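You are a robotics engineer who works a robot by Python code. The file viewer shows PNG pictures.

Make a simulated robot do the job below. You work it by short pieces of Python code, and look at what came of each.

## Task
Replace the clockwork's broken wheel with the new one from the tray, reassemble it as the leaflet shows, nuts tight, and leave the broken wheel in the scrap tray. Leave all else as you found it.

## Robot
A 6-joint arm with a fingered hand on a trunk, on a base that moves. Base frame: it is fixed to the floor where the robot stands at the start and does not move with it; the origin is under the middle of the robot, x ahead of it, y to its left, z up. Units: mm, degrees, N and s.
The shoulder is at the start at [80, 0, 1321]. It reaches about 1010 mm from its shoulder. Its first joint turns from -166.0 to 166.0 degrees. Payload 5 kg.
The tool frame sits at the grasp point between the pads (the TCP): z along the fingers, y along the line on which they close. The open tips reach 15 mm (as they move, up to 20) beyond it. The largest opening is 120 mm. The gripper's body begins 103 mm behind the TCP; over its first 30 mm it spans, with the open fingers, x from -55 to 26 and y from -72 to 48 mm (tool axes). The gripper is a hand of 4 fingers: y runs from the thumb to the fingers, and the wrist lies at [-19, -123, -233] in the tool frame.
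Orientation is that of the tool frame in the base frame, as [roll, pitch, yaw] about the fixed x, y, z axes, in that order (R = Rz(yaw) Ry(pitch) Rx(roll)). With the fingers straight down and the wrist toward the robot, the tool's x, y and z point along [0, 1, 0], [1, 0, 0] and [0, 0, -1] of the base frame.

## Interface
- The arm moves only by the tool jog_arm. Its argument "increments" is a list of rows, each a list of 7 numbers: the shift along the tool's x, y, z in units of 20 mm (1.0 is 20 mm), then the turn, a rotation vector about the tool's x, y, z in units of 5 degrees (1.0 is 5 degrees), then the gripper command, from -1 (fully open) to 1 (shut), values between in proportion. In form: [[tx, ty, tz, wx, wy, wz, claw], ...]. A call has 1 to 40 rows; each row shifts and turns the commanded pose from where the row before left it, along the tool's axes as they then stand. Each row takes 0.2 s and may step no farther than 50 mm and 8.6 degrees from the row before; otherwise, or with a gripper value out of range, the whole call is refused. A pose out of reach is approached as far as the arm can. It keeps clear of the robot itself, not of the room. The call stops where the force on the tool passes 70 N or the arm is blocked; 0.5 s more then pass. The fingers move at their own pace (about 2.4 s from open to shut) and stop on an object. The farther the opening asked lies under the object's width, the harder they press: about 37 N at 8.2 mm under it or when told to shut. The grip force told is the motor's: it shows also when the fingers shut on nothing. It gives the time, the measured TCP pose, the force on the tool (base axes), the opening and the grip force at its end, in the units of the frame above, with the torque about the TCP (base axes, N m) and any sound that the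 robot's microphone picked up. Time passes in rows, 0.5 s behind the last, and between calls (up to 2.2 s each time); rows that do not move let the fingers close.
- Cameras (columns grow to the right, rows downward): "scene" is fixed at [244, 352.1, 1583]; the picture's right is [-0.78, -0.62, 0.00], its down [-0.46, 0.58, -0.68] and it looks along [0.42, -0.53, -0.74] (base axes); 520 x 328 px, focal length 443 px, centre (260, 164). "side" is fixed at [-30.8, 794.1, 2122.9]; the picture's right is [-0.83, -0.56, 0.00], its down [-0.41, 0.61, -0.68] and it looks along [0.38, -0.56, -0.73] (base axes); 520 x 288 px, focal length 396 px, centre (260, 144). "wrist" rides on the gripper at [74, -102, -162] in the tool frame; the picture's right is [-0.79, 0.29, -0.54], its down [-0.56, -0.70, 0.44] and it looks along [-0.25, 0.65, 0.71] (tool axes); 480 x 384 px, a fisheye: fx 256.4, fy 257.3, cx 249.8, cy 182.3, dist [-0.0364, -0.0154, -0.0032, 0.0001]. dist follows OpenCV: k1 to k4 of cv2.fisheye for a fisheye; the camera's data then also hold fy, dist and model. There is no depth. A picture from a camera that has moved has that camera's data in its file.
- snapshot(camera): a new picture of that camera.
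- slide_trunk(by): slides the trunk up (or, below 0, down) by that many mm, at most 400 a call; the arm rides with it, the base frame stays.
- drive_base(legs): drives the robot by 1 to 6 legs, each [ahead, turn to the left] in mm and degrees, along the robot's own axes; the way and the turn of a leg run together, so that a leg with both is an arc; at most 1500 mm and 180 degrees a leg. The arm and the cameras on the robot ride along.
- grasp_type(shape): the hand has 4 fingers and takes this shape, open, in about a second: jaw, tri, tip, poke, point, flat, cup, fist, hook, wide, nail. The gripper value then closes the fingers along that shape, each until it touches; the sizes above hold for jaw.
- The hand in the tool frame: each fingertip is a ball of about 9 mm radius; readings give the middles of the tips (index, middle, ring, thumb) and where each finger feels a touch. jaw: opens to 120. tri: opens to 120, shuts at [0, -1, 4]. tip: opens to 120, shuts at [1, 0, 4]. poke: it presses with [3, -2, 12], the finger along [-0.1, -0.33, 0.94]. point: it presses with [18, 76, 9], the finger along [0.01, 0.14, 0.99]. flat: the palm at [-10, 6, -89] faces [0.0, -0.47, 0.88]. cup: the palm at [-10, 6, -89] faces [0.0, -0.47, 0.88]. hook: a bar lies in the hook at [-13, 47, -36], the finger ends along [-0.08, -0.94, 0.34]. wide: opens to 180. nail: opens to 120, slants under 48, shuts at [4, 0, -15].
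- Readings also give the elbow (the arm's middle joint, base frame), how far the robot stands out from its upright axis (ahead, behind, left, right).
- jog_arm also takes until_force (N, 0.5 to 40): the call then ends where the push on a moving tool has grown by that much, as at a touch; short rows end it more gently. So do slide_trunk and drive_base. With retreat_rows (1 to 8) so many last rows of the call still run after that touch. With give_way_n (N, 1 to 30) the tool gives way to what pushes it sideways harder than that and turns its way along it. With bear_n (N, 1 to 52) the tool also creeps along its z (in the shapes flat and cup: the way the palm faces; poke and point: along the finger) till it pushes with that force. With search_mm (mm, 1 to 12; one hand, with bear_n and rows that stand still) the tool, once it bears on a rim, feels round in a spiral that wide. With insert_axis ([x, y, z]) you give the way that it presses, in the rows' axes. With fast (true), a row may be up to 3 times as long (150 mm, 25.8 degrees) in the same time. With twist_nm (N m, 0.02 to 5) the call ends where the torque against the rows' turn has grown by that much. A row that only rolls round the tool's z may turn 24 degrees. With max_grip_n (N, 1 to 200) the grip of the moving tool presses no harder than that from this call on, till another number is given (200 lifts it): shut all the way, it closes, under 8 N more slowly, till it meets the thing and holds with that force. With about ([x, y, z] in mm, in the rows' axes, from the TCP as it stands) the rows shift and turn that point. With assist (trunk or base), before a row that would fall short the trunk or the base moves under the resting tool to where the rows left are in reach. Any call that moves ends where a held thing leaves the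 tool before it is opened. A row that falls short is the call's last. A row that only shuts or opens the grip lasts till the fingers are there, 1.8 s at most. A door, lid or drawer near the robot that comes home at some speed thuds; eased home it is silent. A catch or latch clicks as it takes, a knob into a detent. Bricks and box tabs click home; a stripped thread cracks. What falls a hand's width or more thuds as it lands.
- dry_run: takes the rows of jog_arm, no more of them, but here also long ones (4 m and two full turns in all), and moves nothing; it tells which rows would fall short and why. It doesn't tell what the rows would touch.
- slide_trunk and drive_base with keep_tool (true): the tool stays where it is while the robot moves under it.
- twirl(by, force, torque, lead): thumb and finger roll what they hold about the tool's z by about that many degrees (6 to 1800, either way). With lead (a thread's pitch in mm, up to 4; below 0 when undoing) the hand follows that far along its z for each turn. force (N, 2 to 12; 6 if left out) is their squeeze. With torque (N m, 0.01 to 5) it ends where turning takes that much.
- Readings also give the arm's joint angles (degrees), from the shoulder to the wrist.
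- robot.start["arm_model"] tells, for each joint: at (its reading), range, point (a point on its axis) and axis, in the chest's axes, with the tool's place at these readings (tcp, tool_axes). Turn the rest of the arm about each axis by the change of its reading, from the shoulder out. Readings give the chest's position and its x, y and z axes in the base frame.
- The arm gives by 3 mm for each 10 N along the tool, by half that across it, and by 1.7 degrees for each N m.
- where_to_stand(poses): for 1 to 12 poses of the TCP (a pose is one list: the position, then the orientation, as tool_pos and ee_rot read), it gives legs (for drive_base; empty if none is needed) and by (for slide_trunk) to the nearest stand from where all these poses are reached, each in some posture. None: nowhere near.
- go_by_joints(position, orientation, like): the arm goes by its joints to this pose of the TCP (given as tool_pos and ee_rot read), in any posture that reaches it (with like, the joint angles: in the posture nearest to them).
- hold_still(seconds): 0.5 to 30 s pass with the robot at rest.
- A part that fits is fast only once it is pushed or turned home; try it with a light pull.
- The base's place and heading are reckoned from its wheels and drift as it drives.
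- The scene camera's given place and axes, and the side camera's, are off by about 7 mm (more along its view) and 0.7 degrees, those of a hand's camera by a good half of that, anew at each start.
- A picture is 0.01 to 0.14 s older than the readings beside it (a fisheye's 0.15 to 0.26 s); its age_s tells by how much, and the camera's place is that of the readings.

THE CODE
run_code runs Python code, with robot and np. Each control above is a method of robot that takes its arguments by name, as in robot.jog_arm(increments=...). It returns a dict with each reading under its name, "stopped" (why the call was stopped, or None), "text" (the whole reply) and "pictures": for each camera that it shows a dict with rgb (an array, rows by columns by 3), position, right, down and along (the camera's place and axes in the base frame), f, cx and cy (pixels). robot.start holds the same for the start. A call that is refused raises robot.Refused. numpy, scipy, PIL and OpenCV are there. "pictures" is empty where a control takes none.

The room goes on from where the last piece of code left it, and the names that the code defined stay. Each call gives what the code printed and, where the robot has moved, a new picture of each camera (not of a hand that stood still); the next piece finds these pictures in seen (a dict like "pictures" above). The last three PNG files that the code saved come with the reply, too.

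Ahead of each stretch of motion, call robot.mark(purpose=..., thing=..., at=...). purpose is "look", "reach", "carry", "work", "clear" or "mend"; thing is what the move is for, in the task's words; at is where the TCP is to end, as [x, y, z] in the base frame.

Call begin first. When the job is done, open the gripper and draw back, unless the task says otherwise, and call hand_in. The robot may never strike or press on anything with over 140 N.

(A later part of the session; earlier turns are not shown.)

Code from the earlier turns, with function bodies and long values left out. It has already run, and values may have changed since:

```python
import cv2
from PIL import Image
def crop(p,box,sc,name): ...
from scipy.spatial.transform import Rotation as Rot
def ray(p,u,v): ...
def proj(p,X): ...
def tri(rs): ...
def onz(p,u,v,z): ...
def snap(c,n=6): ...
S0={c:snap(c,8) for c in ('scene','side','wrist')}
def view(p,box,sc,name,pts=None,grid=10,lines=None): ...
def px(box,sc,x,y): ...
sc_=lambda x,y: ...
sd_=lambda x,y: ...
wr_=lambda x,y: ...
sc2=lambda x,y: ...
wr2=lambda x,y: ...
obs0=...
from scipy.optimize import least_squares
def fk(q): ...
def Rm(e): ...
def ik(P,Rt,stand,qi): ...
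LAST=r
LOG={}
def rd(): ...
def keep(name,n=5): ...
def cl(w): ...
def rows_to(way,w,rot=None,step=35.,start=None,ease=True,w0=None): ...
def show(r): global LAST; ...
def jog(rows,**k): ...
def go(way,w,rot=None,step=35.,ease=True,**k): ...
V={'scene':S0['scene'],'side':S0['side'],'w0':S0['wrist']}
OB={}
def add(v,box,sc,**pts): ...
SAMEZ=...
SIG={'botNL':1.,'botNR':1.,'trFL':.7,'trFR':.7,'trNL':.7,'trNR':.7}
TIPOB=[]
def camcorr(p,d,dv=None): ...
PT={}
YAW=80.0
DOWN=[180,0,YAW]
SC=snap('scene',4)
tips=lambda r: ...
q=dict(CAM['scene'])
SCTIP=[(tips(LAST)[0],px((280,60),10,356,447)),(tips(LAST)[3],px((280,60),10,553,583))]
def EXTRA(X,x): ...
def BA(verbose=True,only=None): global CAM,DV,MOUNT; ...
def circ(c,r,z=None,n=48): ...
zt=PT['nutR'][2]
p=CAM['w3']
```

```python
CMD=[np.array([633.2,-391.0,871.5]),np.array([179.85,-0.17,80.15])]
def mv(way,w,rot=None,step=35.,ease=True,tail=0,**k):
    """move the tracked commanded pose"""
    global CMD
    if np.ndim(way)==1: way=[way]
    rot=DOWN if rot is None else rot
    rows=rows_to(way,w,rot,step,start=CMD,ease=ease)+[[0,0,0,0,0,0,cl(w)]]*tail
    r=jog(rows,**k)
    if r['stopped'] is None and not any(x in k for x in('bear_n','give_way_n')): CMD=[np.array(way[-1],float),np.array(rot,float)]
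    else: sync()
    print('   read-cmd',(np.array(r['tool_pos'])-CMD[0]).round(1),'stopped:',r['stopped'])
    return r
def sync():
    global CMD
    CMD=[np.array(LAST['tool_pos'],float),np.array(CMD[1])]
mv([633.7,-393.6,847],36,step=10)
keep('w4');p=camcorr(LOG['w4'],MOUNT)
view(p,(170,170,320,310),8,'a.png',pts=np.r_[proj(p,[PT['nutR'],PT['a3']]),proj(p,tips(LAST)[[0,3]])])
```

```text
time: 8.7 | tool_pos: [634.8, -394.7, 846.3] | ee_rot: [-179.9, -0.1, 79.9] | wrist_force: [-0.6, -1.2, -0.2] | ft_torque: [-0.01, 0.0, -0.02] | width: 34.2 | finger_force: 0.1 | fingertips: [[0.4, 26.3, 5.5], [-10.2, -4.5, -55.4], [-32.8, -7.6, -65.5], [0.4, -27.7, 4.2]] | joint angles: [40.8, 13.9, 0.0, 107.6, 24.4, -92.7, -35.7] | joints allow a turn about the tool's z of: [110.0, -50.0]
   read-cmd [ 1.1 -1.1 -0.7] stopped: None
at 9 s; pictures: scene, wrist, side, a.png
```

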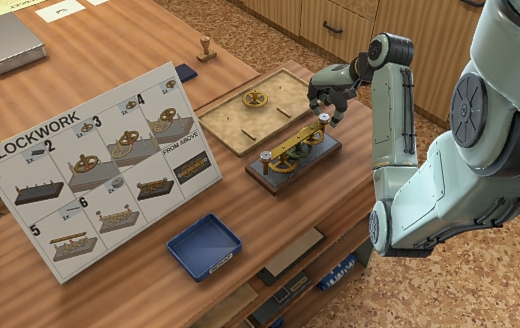

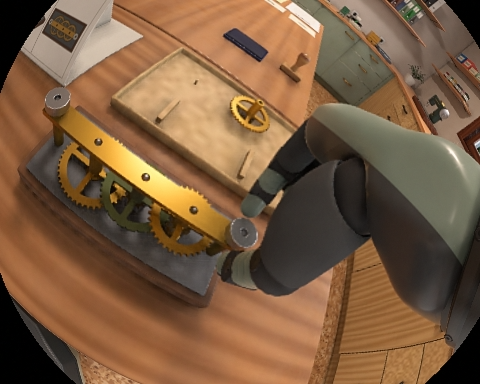

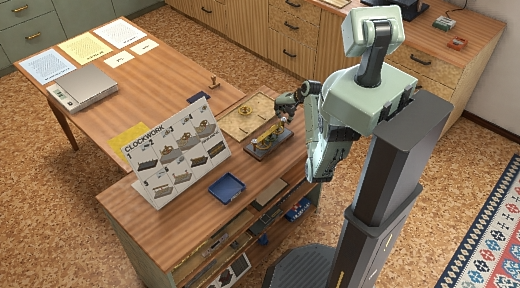

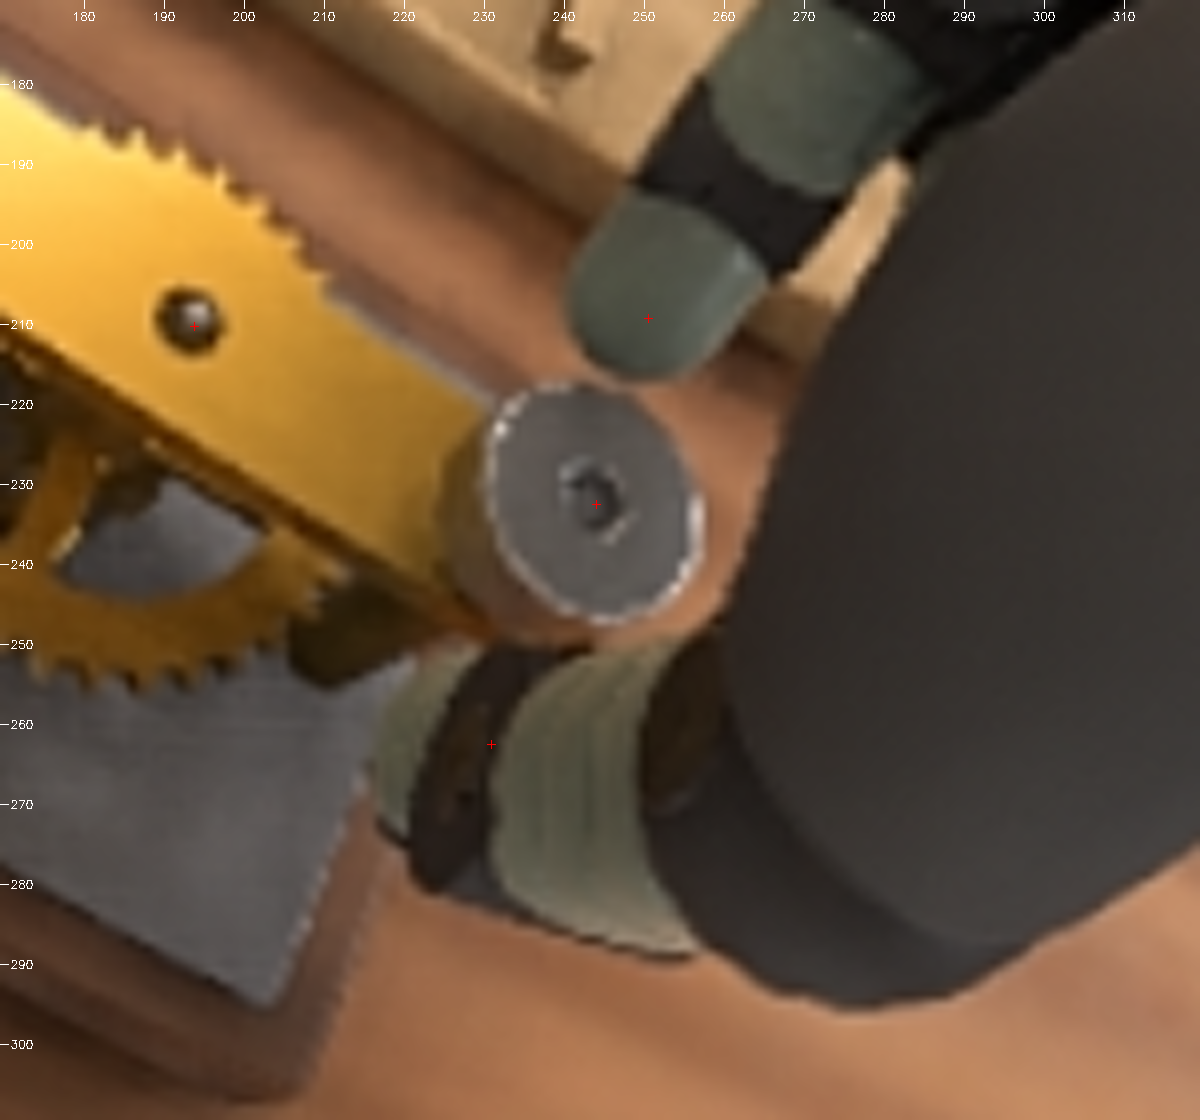

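```python
add('w4',(170,170),8,nutR=(593,500),a3=(190,321),plNR=(268,1008))
robot.mark(purpose="work",thing="clockwork's right nut",at=[634,-394,848])
r=show(robot.twirl(by=-360,force=7,lead=-1.5))
keep('w5');p=camcorr(LOG['w5'],MOUNT)
view(p,(170,170,320,310),8,'a.png',pts=np.r_[proj(p,[PT['nutR'],PT['a3']]),proj(p,tips(LAST)[[0,3]])])
```

```text
time: 31.1 | tool_pos: [634.4, -396.5, 854.2] | ee_rot: [179.4, 0.5, 3.1] | wrist_force: [0.5, -1.6, 0.7] | mean force: [-0.09, -1.65, 0.37] | ft_torque: [-0.05, -0.03, -0.02] | width: 0.3 | finger_force: 6.6 | fingertips: [[3.2, 10.8, 5.7], [-11.1, -4.3, -69.1], [-33.3, -5.8, -77.2], [-0.9, -8.8, 3.1]] | touch: [[1.4, 12.1, 14.6], -, -, [3.8, -12.7, 15.2]] | joint angles: [20.5, 13.3, 0.0, 109.7, -30.0, -97.7, 42.8] | fingers rolled: -68.0 | strokes: 2 | stopped: the grip shut on nothing
at 31 s; pictures: scene, wrist, side, a.png
```

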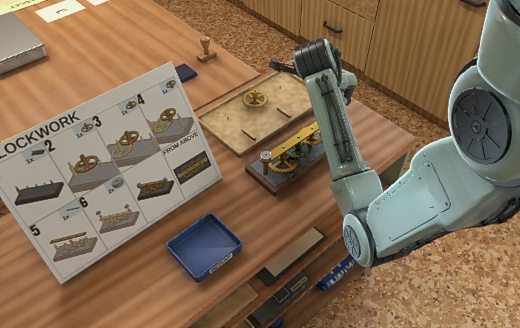

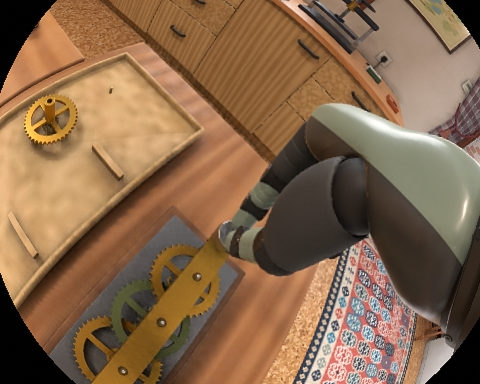

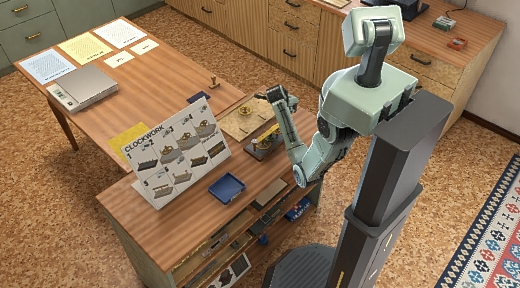

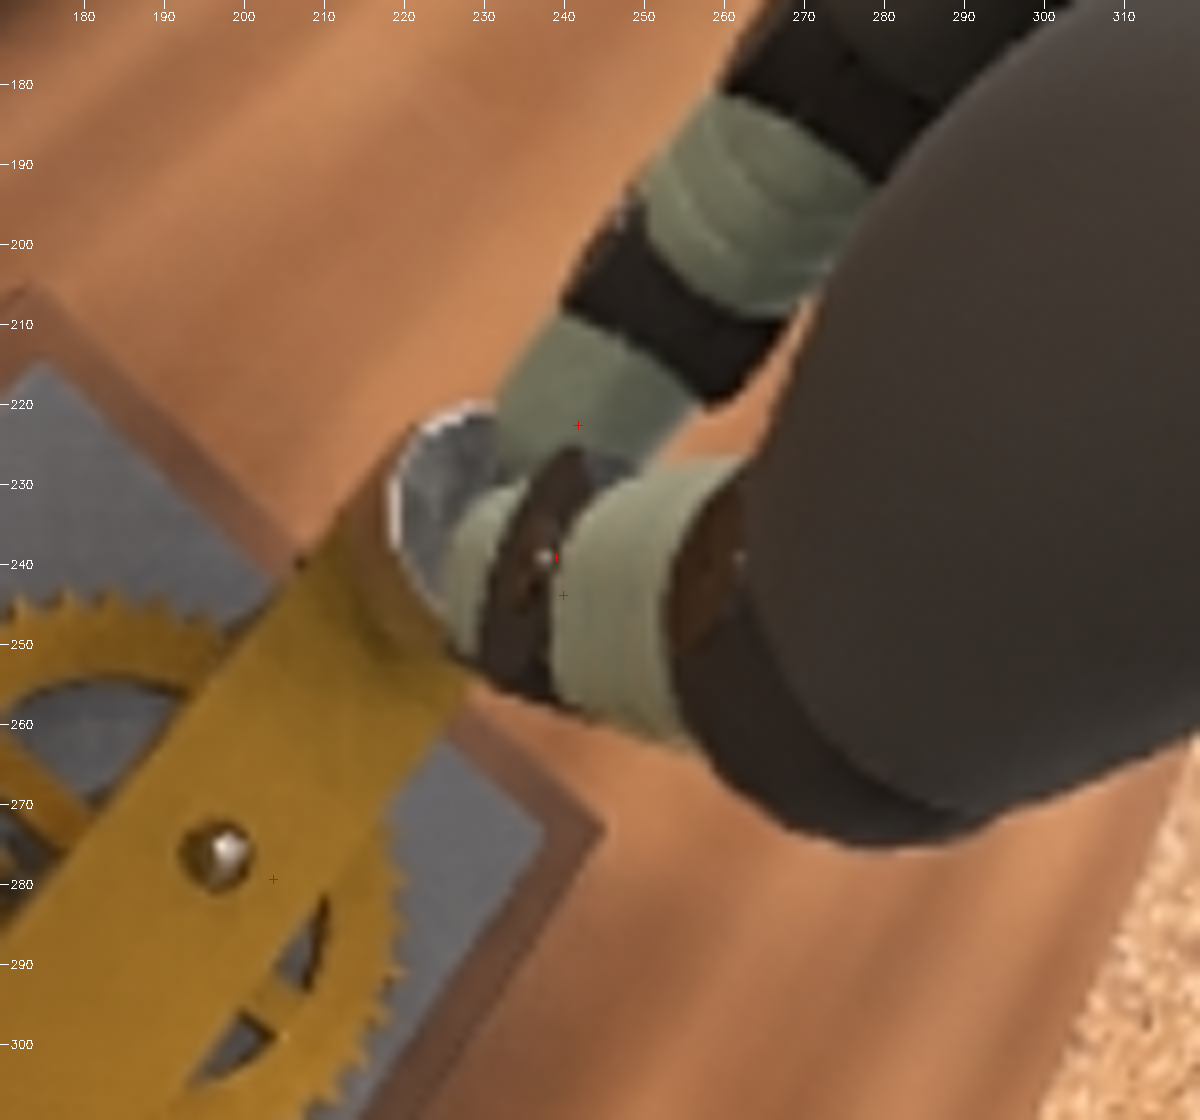

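```python
print(LAST['text'])
p=camcorr(LOG['w5'],MOUNT)
view(p,(0,40,220,270),5,'a.png',pts=proj(p,list(PT.values())))
view(p,(60,195,260,384),6,'b.png',pts=proj(p,list(PT.values())))
SC=snap('scene',4)
d=np.abs(SC['rgb'].astype(int)-S0['scene']['rgb'])
a=np.concatenate([SC['rgb'][100:200,235:330],S0['scene']['rgb'][100:200,235:330]],1)
Image.fromarray(cv2.resize(a,None,fx=7,fy=7,interpolation=cv2.INTER_CUBIC)).save('c.png')
```

```text
time: 31.1
tool_pos: [634.4, -396.5, 854.2]
ee_rot: [179.4, 0.5, 3.1]
wrist_force: [0.5, -1.6, 0.7]
mean force: [-0.09, -1.65, 0.37]
ft_torque: [-0.05, -0.03, -0.02]
width: 0.3
finger_force: 6.6
shape: tip
fingertips: [[3.2, 10.8, 5.7], [-11.1, -4.3, -69.1], [-33.3, -5.8, -77.2], [-0.9, -8.8, 3.1]]
touch: [[1.4, 12.1, 14.6], -, -, [3.8, -12.7, 15.2]]
joint angles: [20.5, 13.3, 0.0, 109.7, -30.0, -97.7, 42.8]
elbow: [351.3, -104.1, 933.1]
trunk travel left (down, up): [-600.0, 240.0]
robot x, y, heading: [169.1, -18.0, -12.4]
stands out: [598.0, 296.0, 338.0, 338.0]
chest position: [165.6, -18.5, 1319.9]
chest axes: [[0.9763, -0.2164, 0.0], [0.2164, 0.9763, 0.0002], [0.0, -0.0002, 1.0]]
fingers rolled: -68.0
strokes: 2
stopped: the grip shut on nothing
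at 31 s; pictures: a.png, b.png, c.png
```

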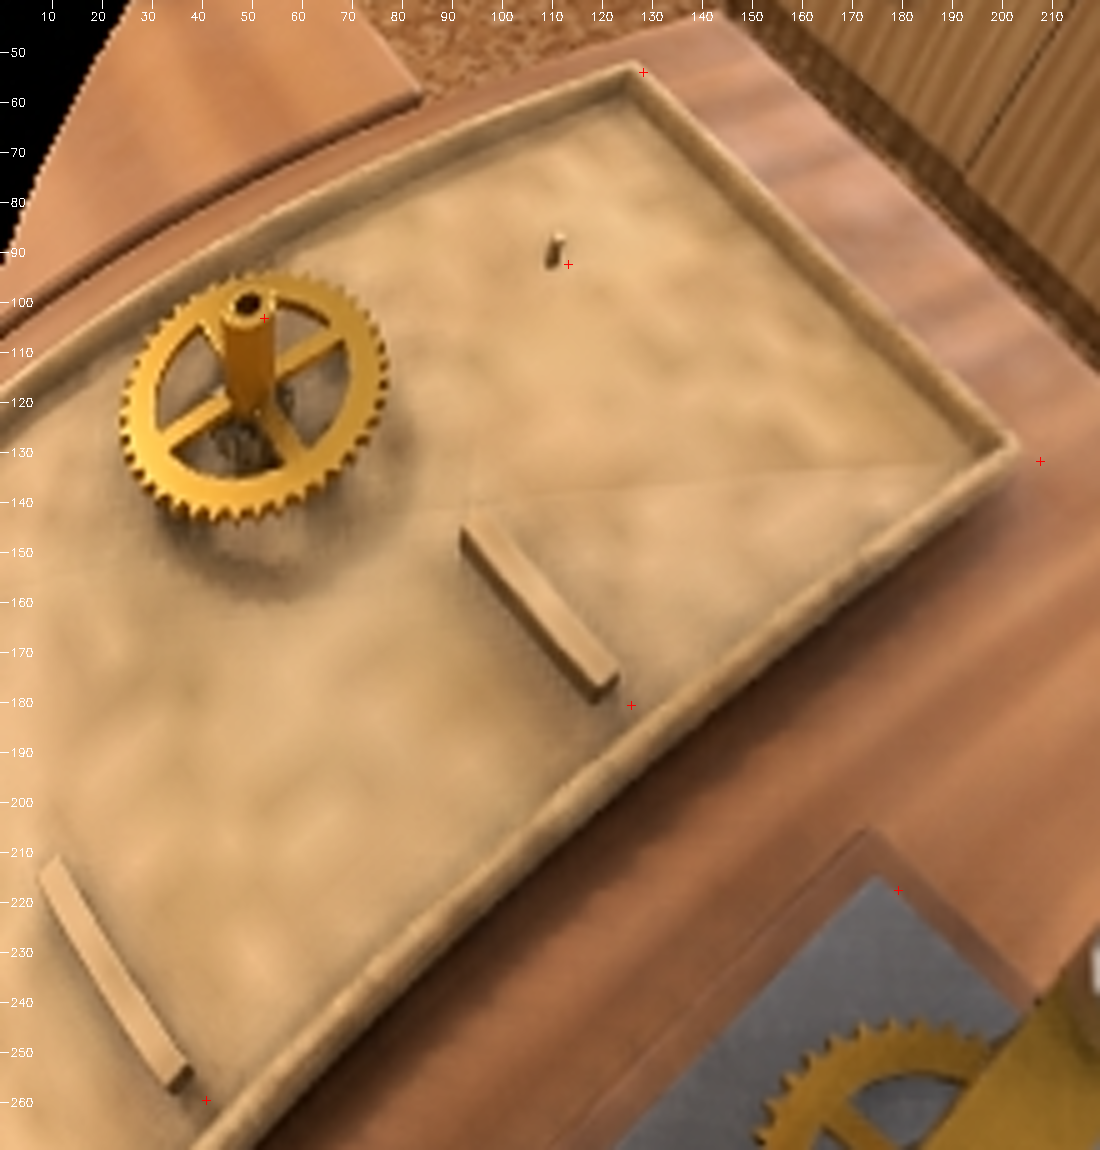

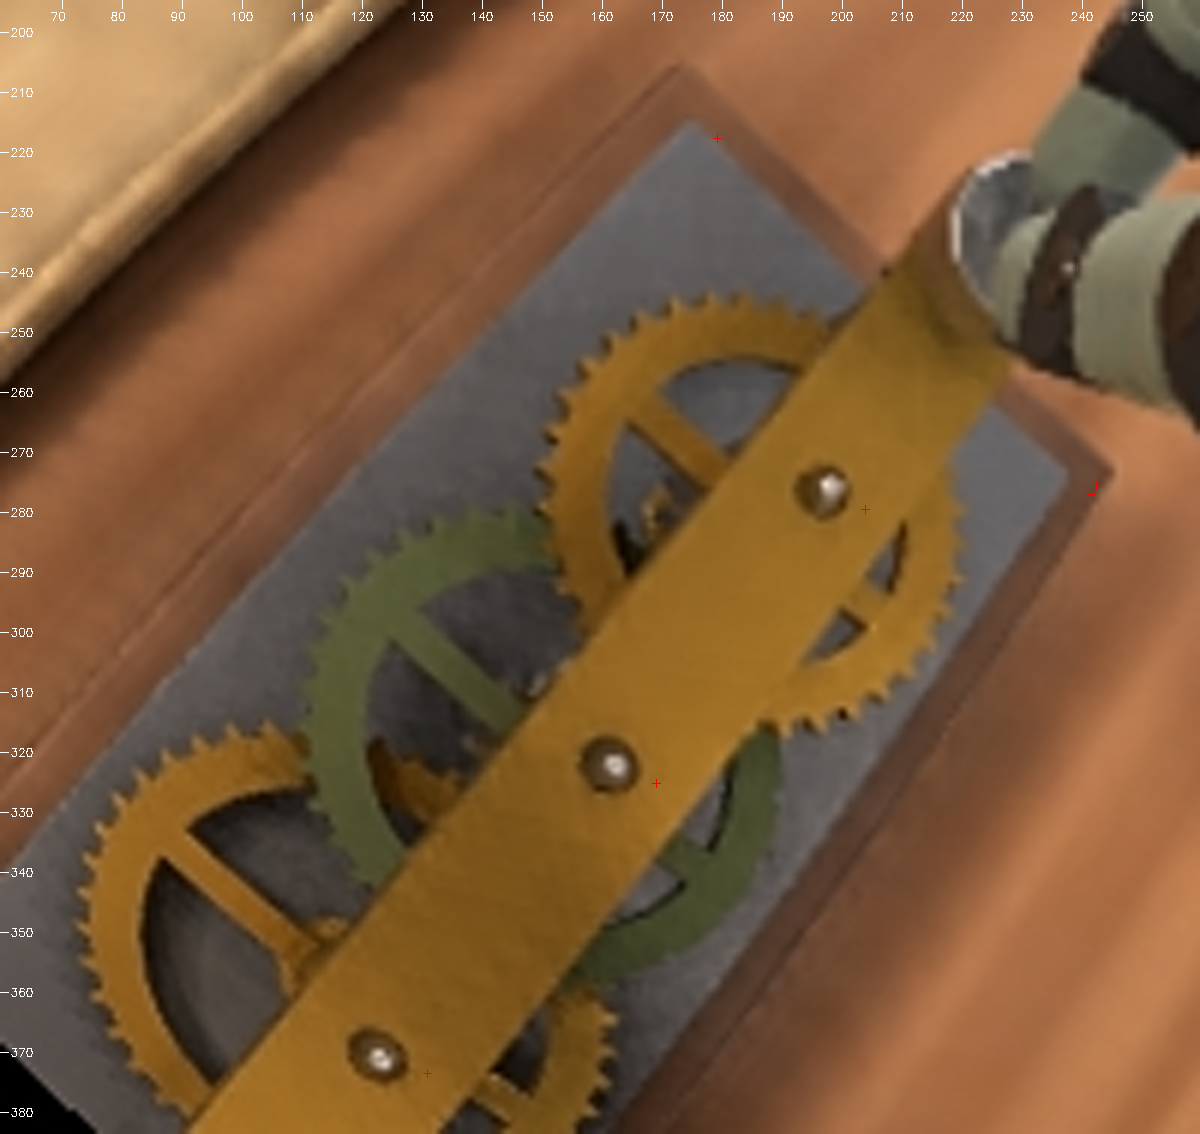

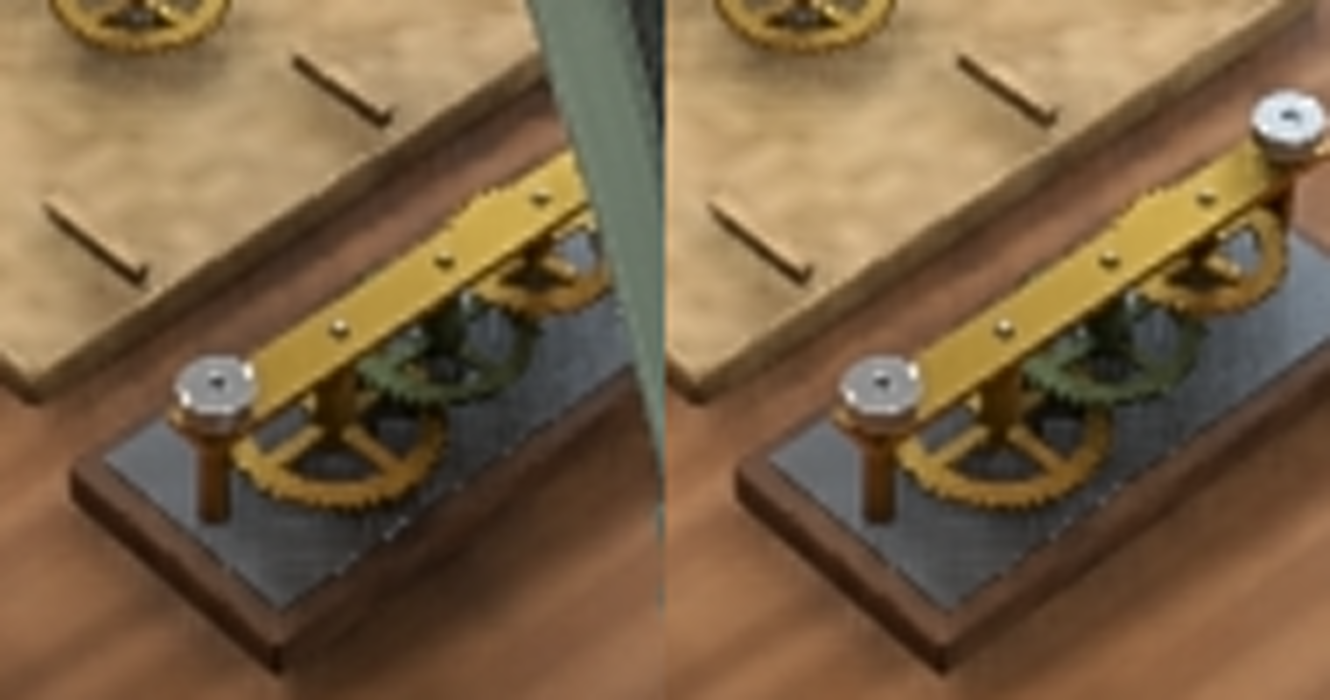

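```python
add('w5',(60,195),6,a1=(377,1055),a2=(608,764),a3=(822,492),plFR=(693,119),plNR=(1071,476))
add('w5',(0,40),5,new=(248,304),pinR=(555,254),trFR=(636,61),trNR=(1021,441),rR=(607,688),rL=(183,1080))
SIG.update(rL=.5,rR=.5,pinL=.5,pinR=.5)
TIPOB[:]=[(v,t,uv,2.5) for v,t,uv,s in TIPOB]
BA()
p=CAM['w5']
view(p,(200,205,270,275),14,'a.png',lines=[proj(p,circ(PT['nutR'],12.5)),proj(p,circ(PT['nutR'],12.5,PT['nutR'][2]-12))])
print(tips(LAST)+DV['w5'][:3])
```

```text
a1 [ 661.8 -259.   829.5] [0.6 0.8 1.4]
a2 [ 653.1 -309.1  829.4] [0.6 0.6 1.4]
a3 [ 644.7 -355.4  829.5] [0.5 0.5 1.4]
botNL [ 621.9 -174.6  756.8] [2.1 2.2 2.3]
botNR [ 580.9 -408.1  756.7] [2.  1.7 2.3]
new [ 867.3 -406.5  803.3] [1.1 0.8 1.6]
nutL [ 671.4 -204.1  843.3] [0.8 0.9 1.4]
nutR [ 637.  -396.5  843.4] [0.5 0.5 1.4]
pinL [ 882.5 -307.9  763.5] [1.5 1.  1.7]
pinR [ 850.9 -504.7  763.5] [1.2 1.  1.7]
plFR [ 680.4 -416.6  777.1] [0.6 0.6 1.4]
plNL [ 628.3 -184.3  777.1] [0.9 1.  1.4]
plNR [ 590.  -400.8  777.1] [0.6 0.6 1.4]
rL [ 772.1 -290.2  764.7] [0.9 0.8 1.6]
rR [ 751.3 -418.   764.6] [0.8 0.7 1.6]
trFL [ 949.1 -252.   767.7] [2.3 1.7 1.7]
trFR [ 897.4 -582.   767.7] [1.7 1.4 1.7]
trNL [ 765.6 -219.9  767.7] [1.4 1.3 1.7]
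trNR [ 714.5 -552.8  767.7] [1.  1.1 1.7]
mount [ 5.28  3.07  3.19  0.03  0.04 -0.18] [0.89 0.88 1.33 0.13 0.12 0.12] cost 36.5 167
{'w1': [-0.16, -0.03, 0.13, 0.02, -0.17, 0.09], 'w3': [-0.38, 0.29, 0.19, 0.01, 0.01, -0.06], 'w4': [-0.26, -0.21, 0.13, -0.03, 0.05, 0.01], 'w5': [-0.17, -0.14, -0.34, 0.07, 0.03, 0.06]}
{'w0': {'trNR': [0.6, -1.1]}, 'w2': {'trFL': [-0.3, 0.7]}, 'w1': {'trNR': [1.4, -0.6]}, 'w5': {'trNR': [0.2, 1.0]}, 'tipw2': array([-1.3,  0.5]), 'tipw3': array([-1.4,  1.4])}
[[ 637.95988187 -407.31319334  848.24344545]
 [ 623.4728226  -392.19204758  923.00316766]
 [ 601.29089253 -391.80631637  931.28043714]
 [ 632.82554448 -387.93634554  850.67374354]]
at 31 s; pictures: a.png
```

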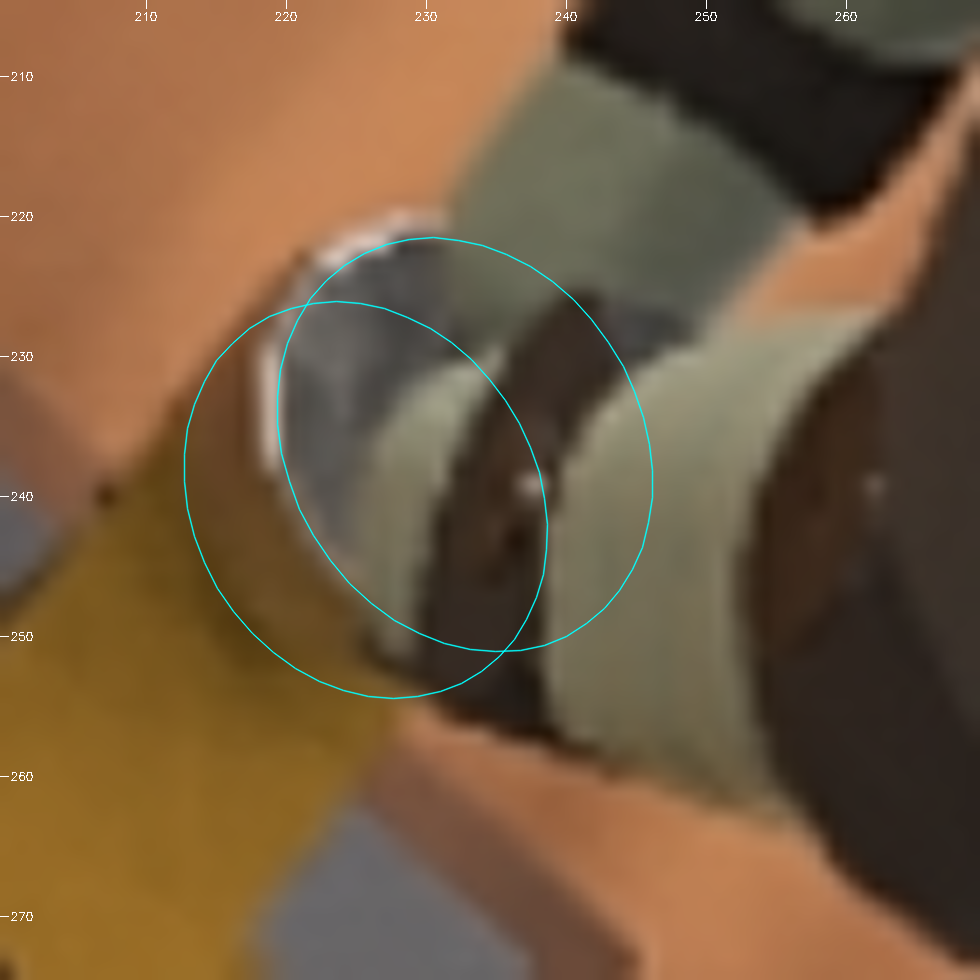

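```python
robot.mark(purpose="mend",thing="clockwork's right nut",at=[637,-396.5,841])
CMD=[np.array([634.2,-396.6,853.9]),np.array([179.45,0.5,3.15])]
R3=[180,0,3.1]
mv([636.8,-396.5,856],36,rot=R3,step=1.5,ease=False,tail=3)
mv([636.8,-396.5,847],36,rot=R3,step=5,ease=False)
mv([636.8,-396.5,836],36,rot=R3,step=.8,ease=False,until_force=2)
keep('w6');p=camcorr(LOG['w6'],MOUNT)
view(p,(170,170,320,310),8,'a.png',pts=np.r_[proj(p,[PT['nutR'],PT['a3']]),proj(p,tips(LAST)[[0,3]])])
```

```text
time: 32.5 | tool_pos: [637.9, -397.6, 857.6] | ee_rot: [-179.7, -0.1, 2.7] | wrist_force: [0.3, 0.3, 0.5] | mean force: [0.04, 0.2, -0.1] | ft_torque: [0.0, -0.02, 0.03] | width: 35.5 | finger_force: 0.2 | fingertips: [[-0.1, 27.2, 5.4], [-11.9, -2.9, -57.6], [-33.4, -9.1, -66.5], [-0.3, -28.7, 4.0]] | joint angles: [20.6, 13.9, 0.0, 109.5, -29.4, -98.4, 43.2] | joints allow a turn about the tool's z of: [30.0, -130.0]
   read-cmd [ 1.1 -1.1  1.6] stopped: None
time: 33.4 | tool_pos: [637.2, -396.8, 845.8] | ee_rot: [-179.7, -0.1, 2.7] | wrist_force: [-0.5, 0.1, 0.7] | ft_torque: [0.02, 0.02, -0.01] | width: 35.9 | finger_force: 0.0 | fingertips: [[-0.1, 27.2, 5.4], [-11.9, -5.1, -56.4], [-33.4, -9.1, -66.5], [-0.3, -28.7, 4.0]] | joint angles: [20.6, 13.3, 0.0, 108.6, -29.3, -97.1, 43.9] | joints allow a turn about the tool's z of: [30.0, -130.0]
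   read-cmd [ 0.4 -0.3 -1.2] stopped: None
time: 35.6 | tool_pos: [636.7, -396.7, 843.4] | ee_rot: [-179.7, -0.1, 2.7] | wrist_force: [-0.6, 0.5, 0.3] | ft_torque: [0.03, 0.0, 0.03] | width: 35.9 | finger_force: 0.1 | fingertips: [[-0.1, 27.2, 5.4], [-11.9, -5.1, -56.4], [-33.4, -9.1, -66.5], [-0.3, -28.7, 4.0]] | joint angles: [20.7, 13.0, 0.0, 108.0, -29.1, -96.4, 44.2] | joints allow a turn about the tool's z of: [40.0, -130.0] | stopped in row 9: the force on the tool changed by as much as was asked; the commanded pose now lies on the row's line, as far along as the tool got
   read-cmd [0. 0. 0.] stopped: stopped in row 9: the force on the tool changed by as much as was asked; the commanded pose now lies on the row's line, as far along as the tool got
at 36 s; pictures: scene, wrist, side, a.png
```

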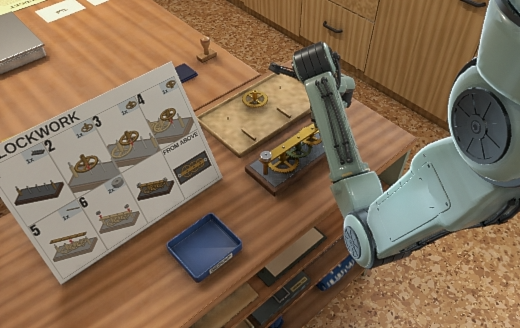

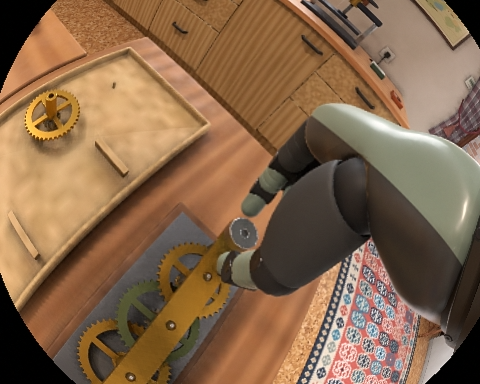

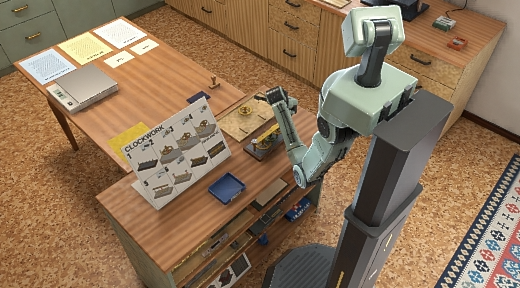

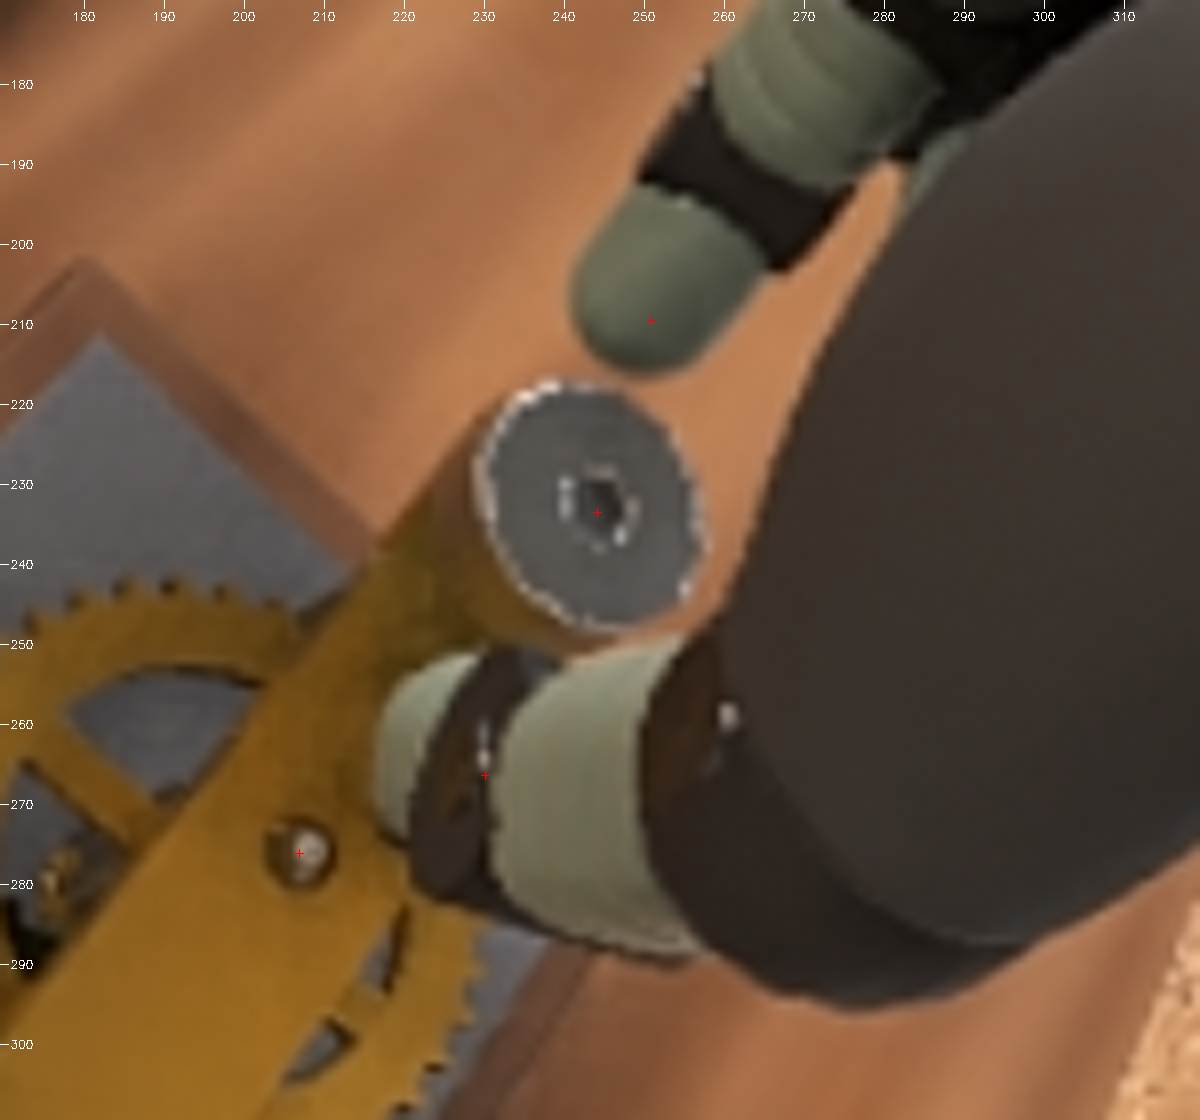

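```python
add('w6',(170,170),8,a3=(299,853),plFR=(101,334))
robot.mark(purpose="work",thing="clockwork's right nut",at=[637,-396.5,845])
r=show(robot.twirl(by=-360,force=8,lead=-1.0))
keep('w7');p=camcorr(LOG['w7'],MOUNT)
view(p,(170,170,320,310),8,'a.png',pts=np.r_[proj(p,[PT['nutR'],PT['a3']]),proj(p,tips(LAST)[[0,3]])])
```

```text
time: 84.1 | tool_pos: [637.7, -398.4, 842.5] | ee_rot: [179.7, 0.0, 63.2] | wrist_force: [0.0, 0.7, -0.8] | mean force: [0.1, 0.37, -0.29] | ft_torque: [-0.03, 0.03, 0.0] | width: 27.4 | finger_force: 0.0 | fingertips: [[1.2, 23.9, 4.7], [-11.9, -5.1, -56.4], [-33.0, -7.6, -66.4], [-0.2, -25.4, 3.7]] | joint angles: [37.1, 11.1, 0.0, 110.8, 13.5, -87.0, -19.2] | fingers rolled: -360.0 | strokes: 5
at 84 s; pictures: scene, wrist, side, a.png
```

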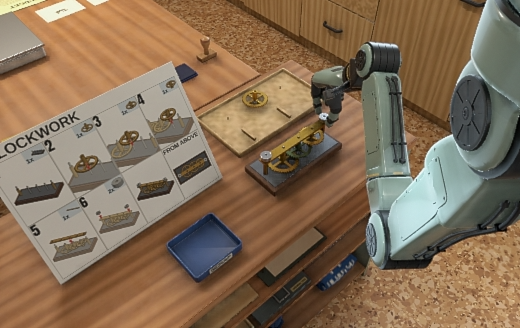

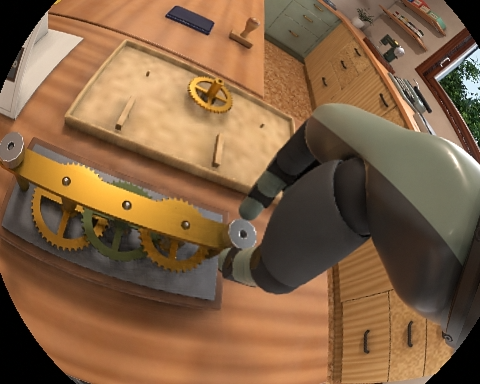

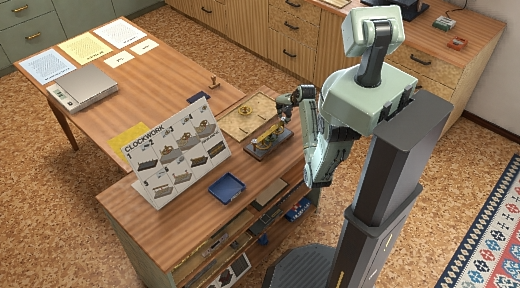

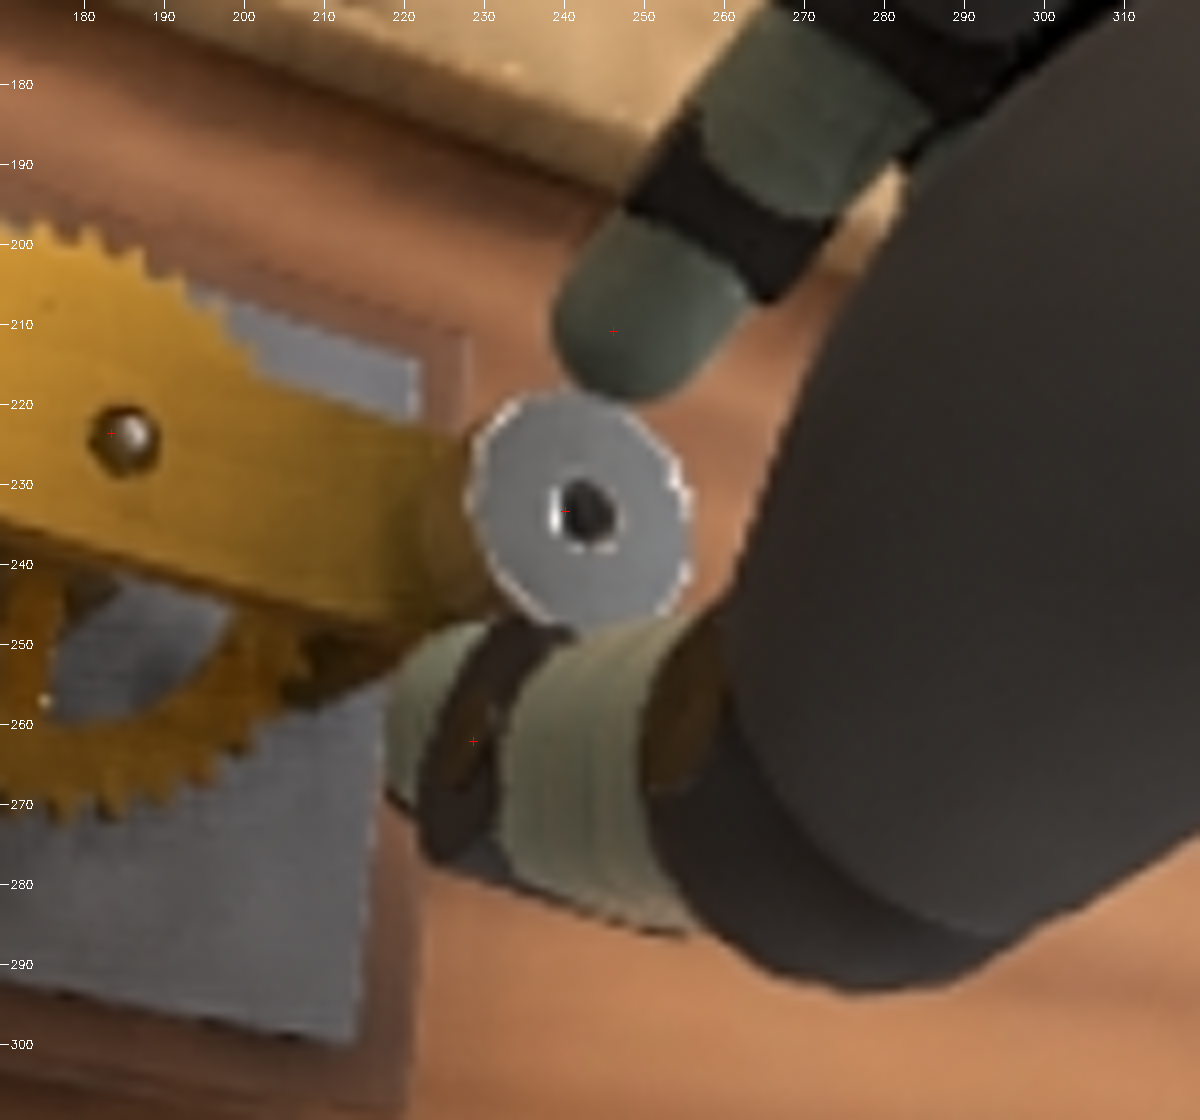

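```python
p=camcorr(LOG['w7'],MOUNT)
view(p,(0,60,270,310),5,'b.png',pts=None)
def refine_dark(p,uv,r=5):
    g=p['rgb'].astype(float).mean(2);return uv
ZT=[828.3,0.8]
def EXTRA(X,x):
    c=camcorr(V['scene'],x[:6]);return [(proj(c,P)[0]-uv)/.8 for P,uv in SCTIP]+[np.array([(X['a3'][2]-ZT[0])/ZT[1]])]
def zon(p,uv,xy):
    o,d=ray(p,*uv);t=((np.array(xy)-o[:2])@d[:2])/(d[:2]@d[:2]);X=o+t*d;return X[2],np.linalg.norm(X[:2]-xy)
```

```text
at 84 s; pictures: b.png
```

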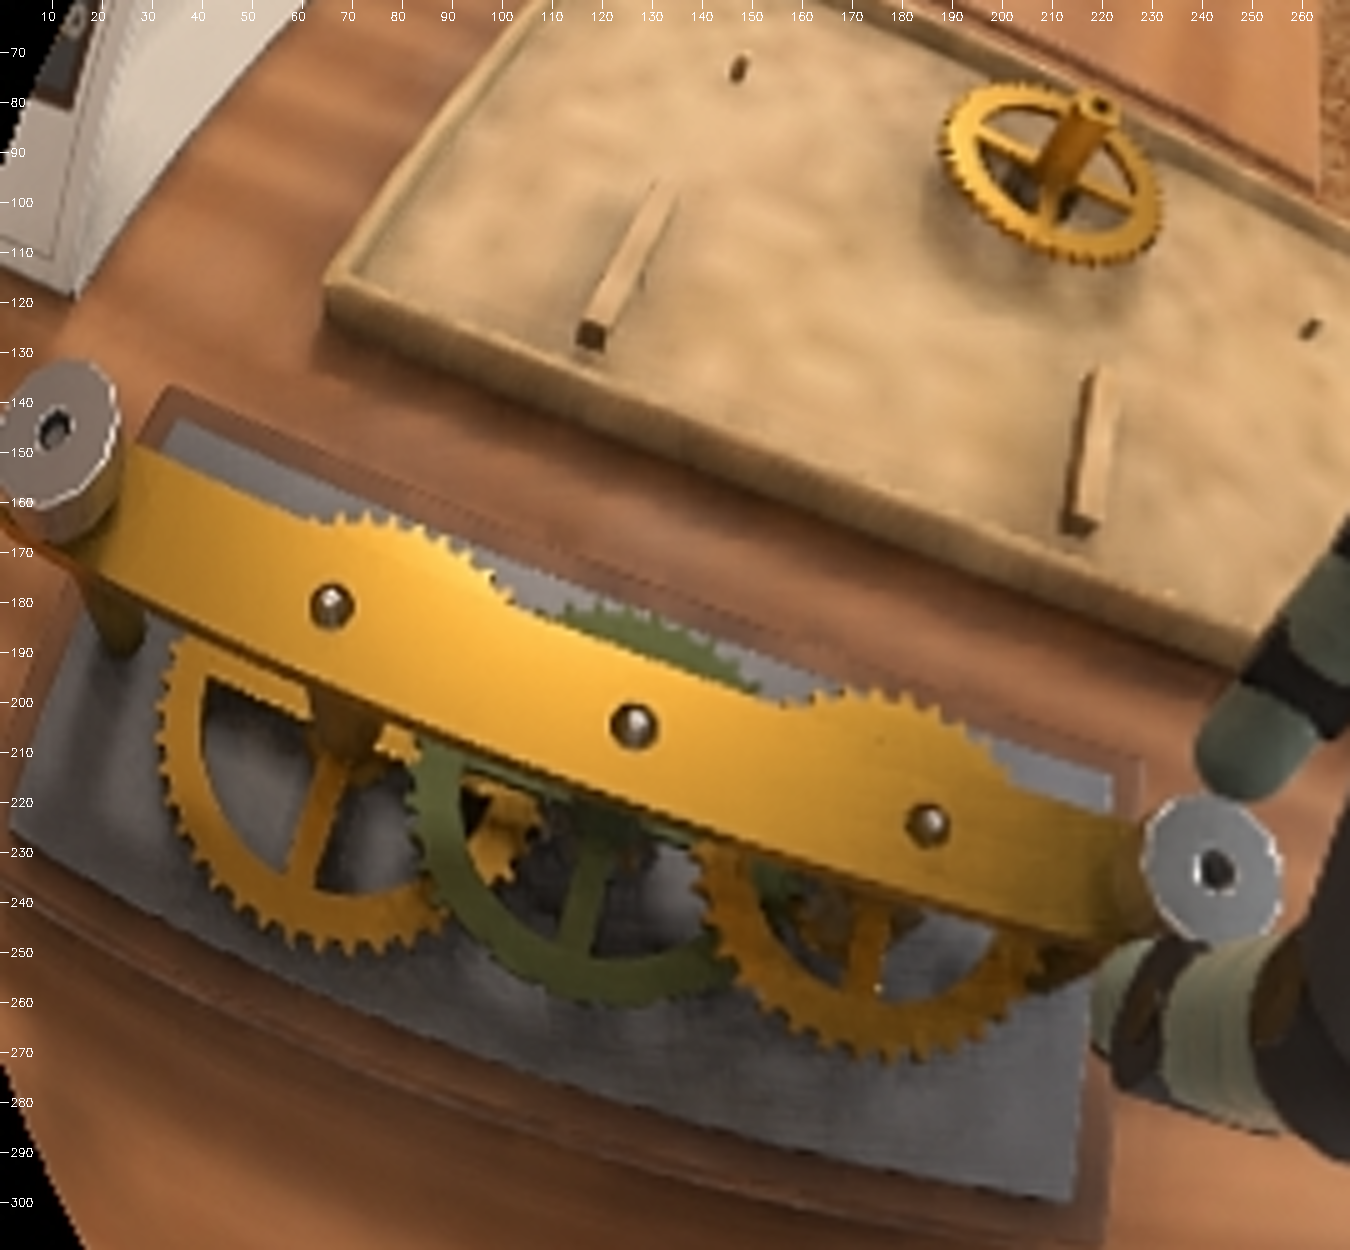

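```python
add('w7',(0,60),5,nutL=(55,432),a1=(331,606),a2=(634,726),a3=(927,826),plNR=(1072,1201),plFR=(1113,774),plNL=(9,830),new=(1099,106),pinL=(739,69),pinR=(1309,328),rL=(592,336),rR=(1079,527),trNL=(325,285))
BA(only=['a1','a2','a3','nutL','nutR','new','pinR','pinL','plNR'])
for v,uv in [('w4',px((170,170),8,593,501)),('w6',px((170,170),8,591,504)),('w7',px((170,170),8,581,511))]:
    print(v,zon(CAM[v],uv,PT['nutR'][:2]))
p=CAM['w7'];view(p,(215,205,275,265),16,'a.png',lines=[proj(p,circ(PT['nutR'],12.3,PT['nutR'][2]+1.5))])
p=CAM['w6'];view(p,(215,205,275,265),16,'b.png',lines=[proj(p,circ(PT['nutR'],12.3,PT['nutR'][2]+.3))])
```

```text
a1 [ 661.9 -259.2  828.5] [0.6 0.7 0.7]
a2 [ 653.2 -309.3  828.5] [0.5 0.6 0.7]
a3 [ 644.8 -355.6  828.5] [0.4 0.5 0.7]
new [ 867.3 -406.9  802.2] [1.  0.7 1.1]
nutL [ 671.5 -204.5  842.4] [0.7 0.8 0.8]
nutR [ 637.1 -396.7  842.4] [0.5 0.5 0.8]
pinL [ 882.5 -308.4  762.6] [1.4 0.9 1.2]
pinR [ 850.9 -505.   762.6] [1.1 0.9 1.2]
plNR [ 590.1 -401.   776.3] [0.5 0.5 0.8]
mount [ 4.62  3.23  4.1   0.01  0.07 -0.19] [0.65 0.69 1.02 0.13 0.12 0.12] cost 42.1 198
{'w4': [-0.37, -0.48, 0.14, -0.05, 0.05, 0.02], 'w5': [-0.15, -0.14, -0.2, 0.05, 0.02, 0.06], 'w6': [-0.13, -0.02, -0.07, 0.02, 0.03, -0.01], 'w7': [0.5, 0.9, -0.22, 0.04, 0.02, 0.04]}
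{'w0': {'trNR': [0.6, -1.1]}, 'w2': {'trFL': [-0.3, 0.7]}, 'w1': {'trNR': [1.4, -0.5]}, 'w5': {'trNR': [0.1, 1.0]}, 'tipw2': array([-0.7,  0.2]), 'tipw3': array([-0.7,  1.2])}
w4 (np.float64(842.3890685398278), np.float64(0.11489730777712802))
w6 (np.float64(842.2618296367584), np.float64(0.8660794569511654))
w7 (np.float64(843.6274968087052), np.float64(0.33721785954434674))
at 84 s; pictures: a.png, b.png
```

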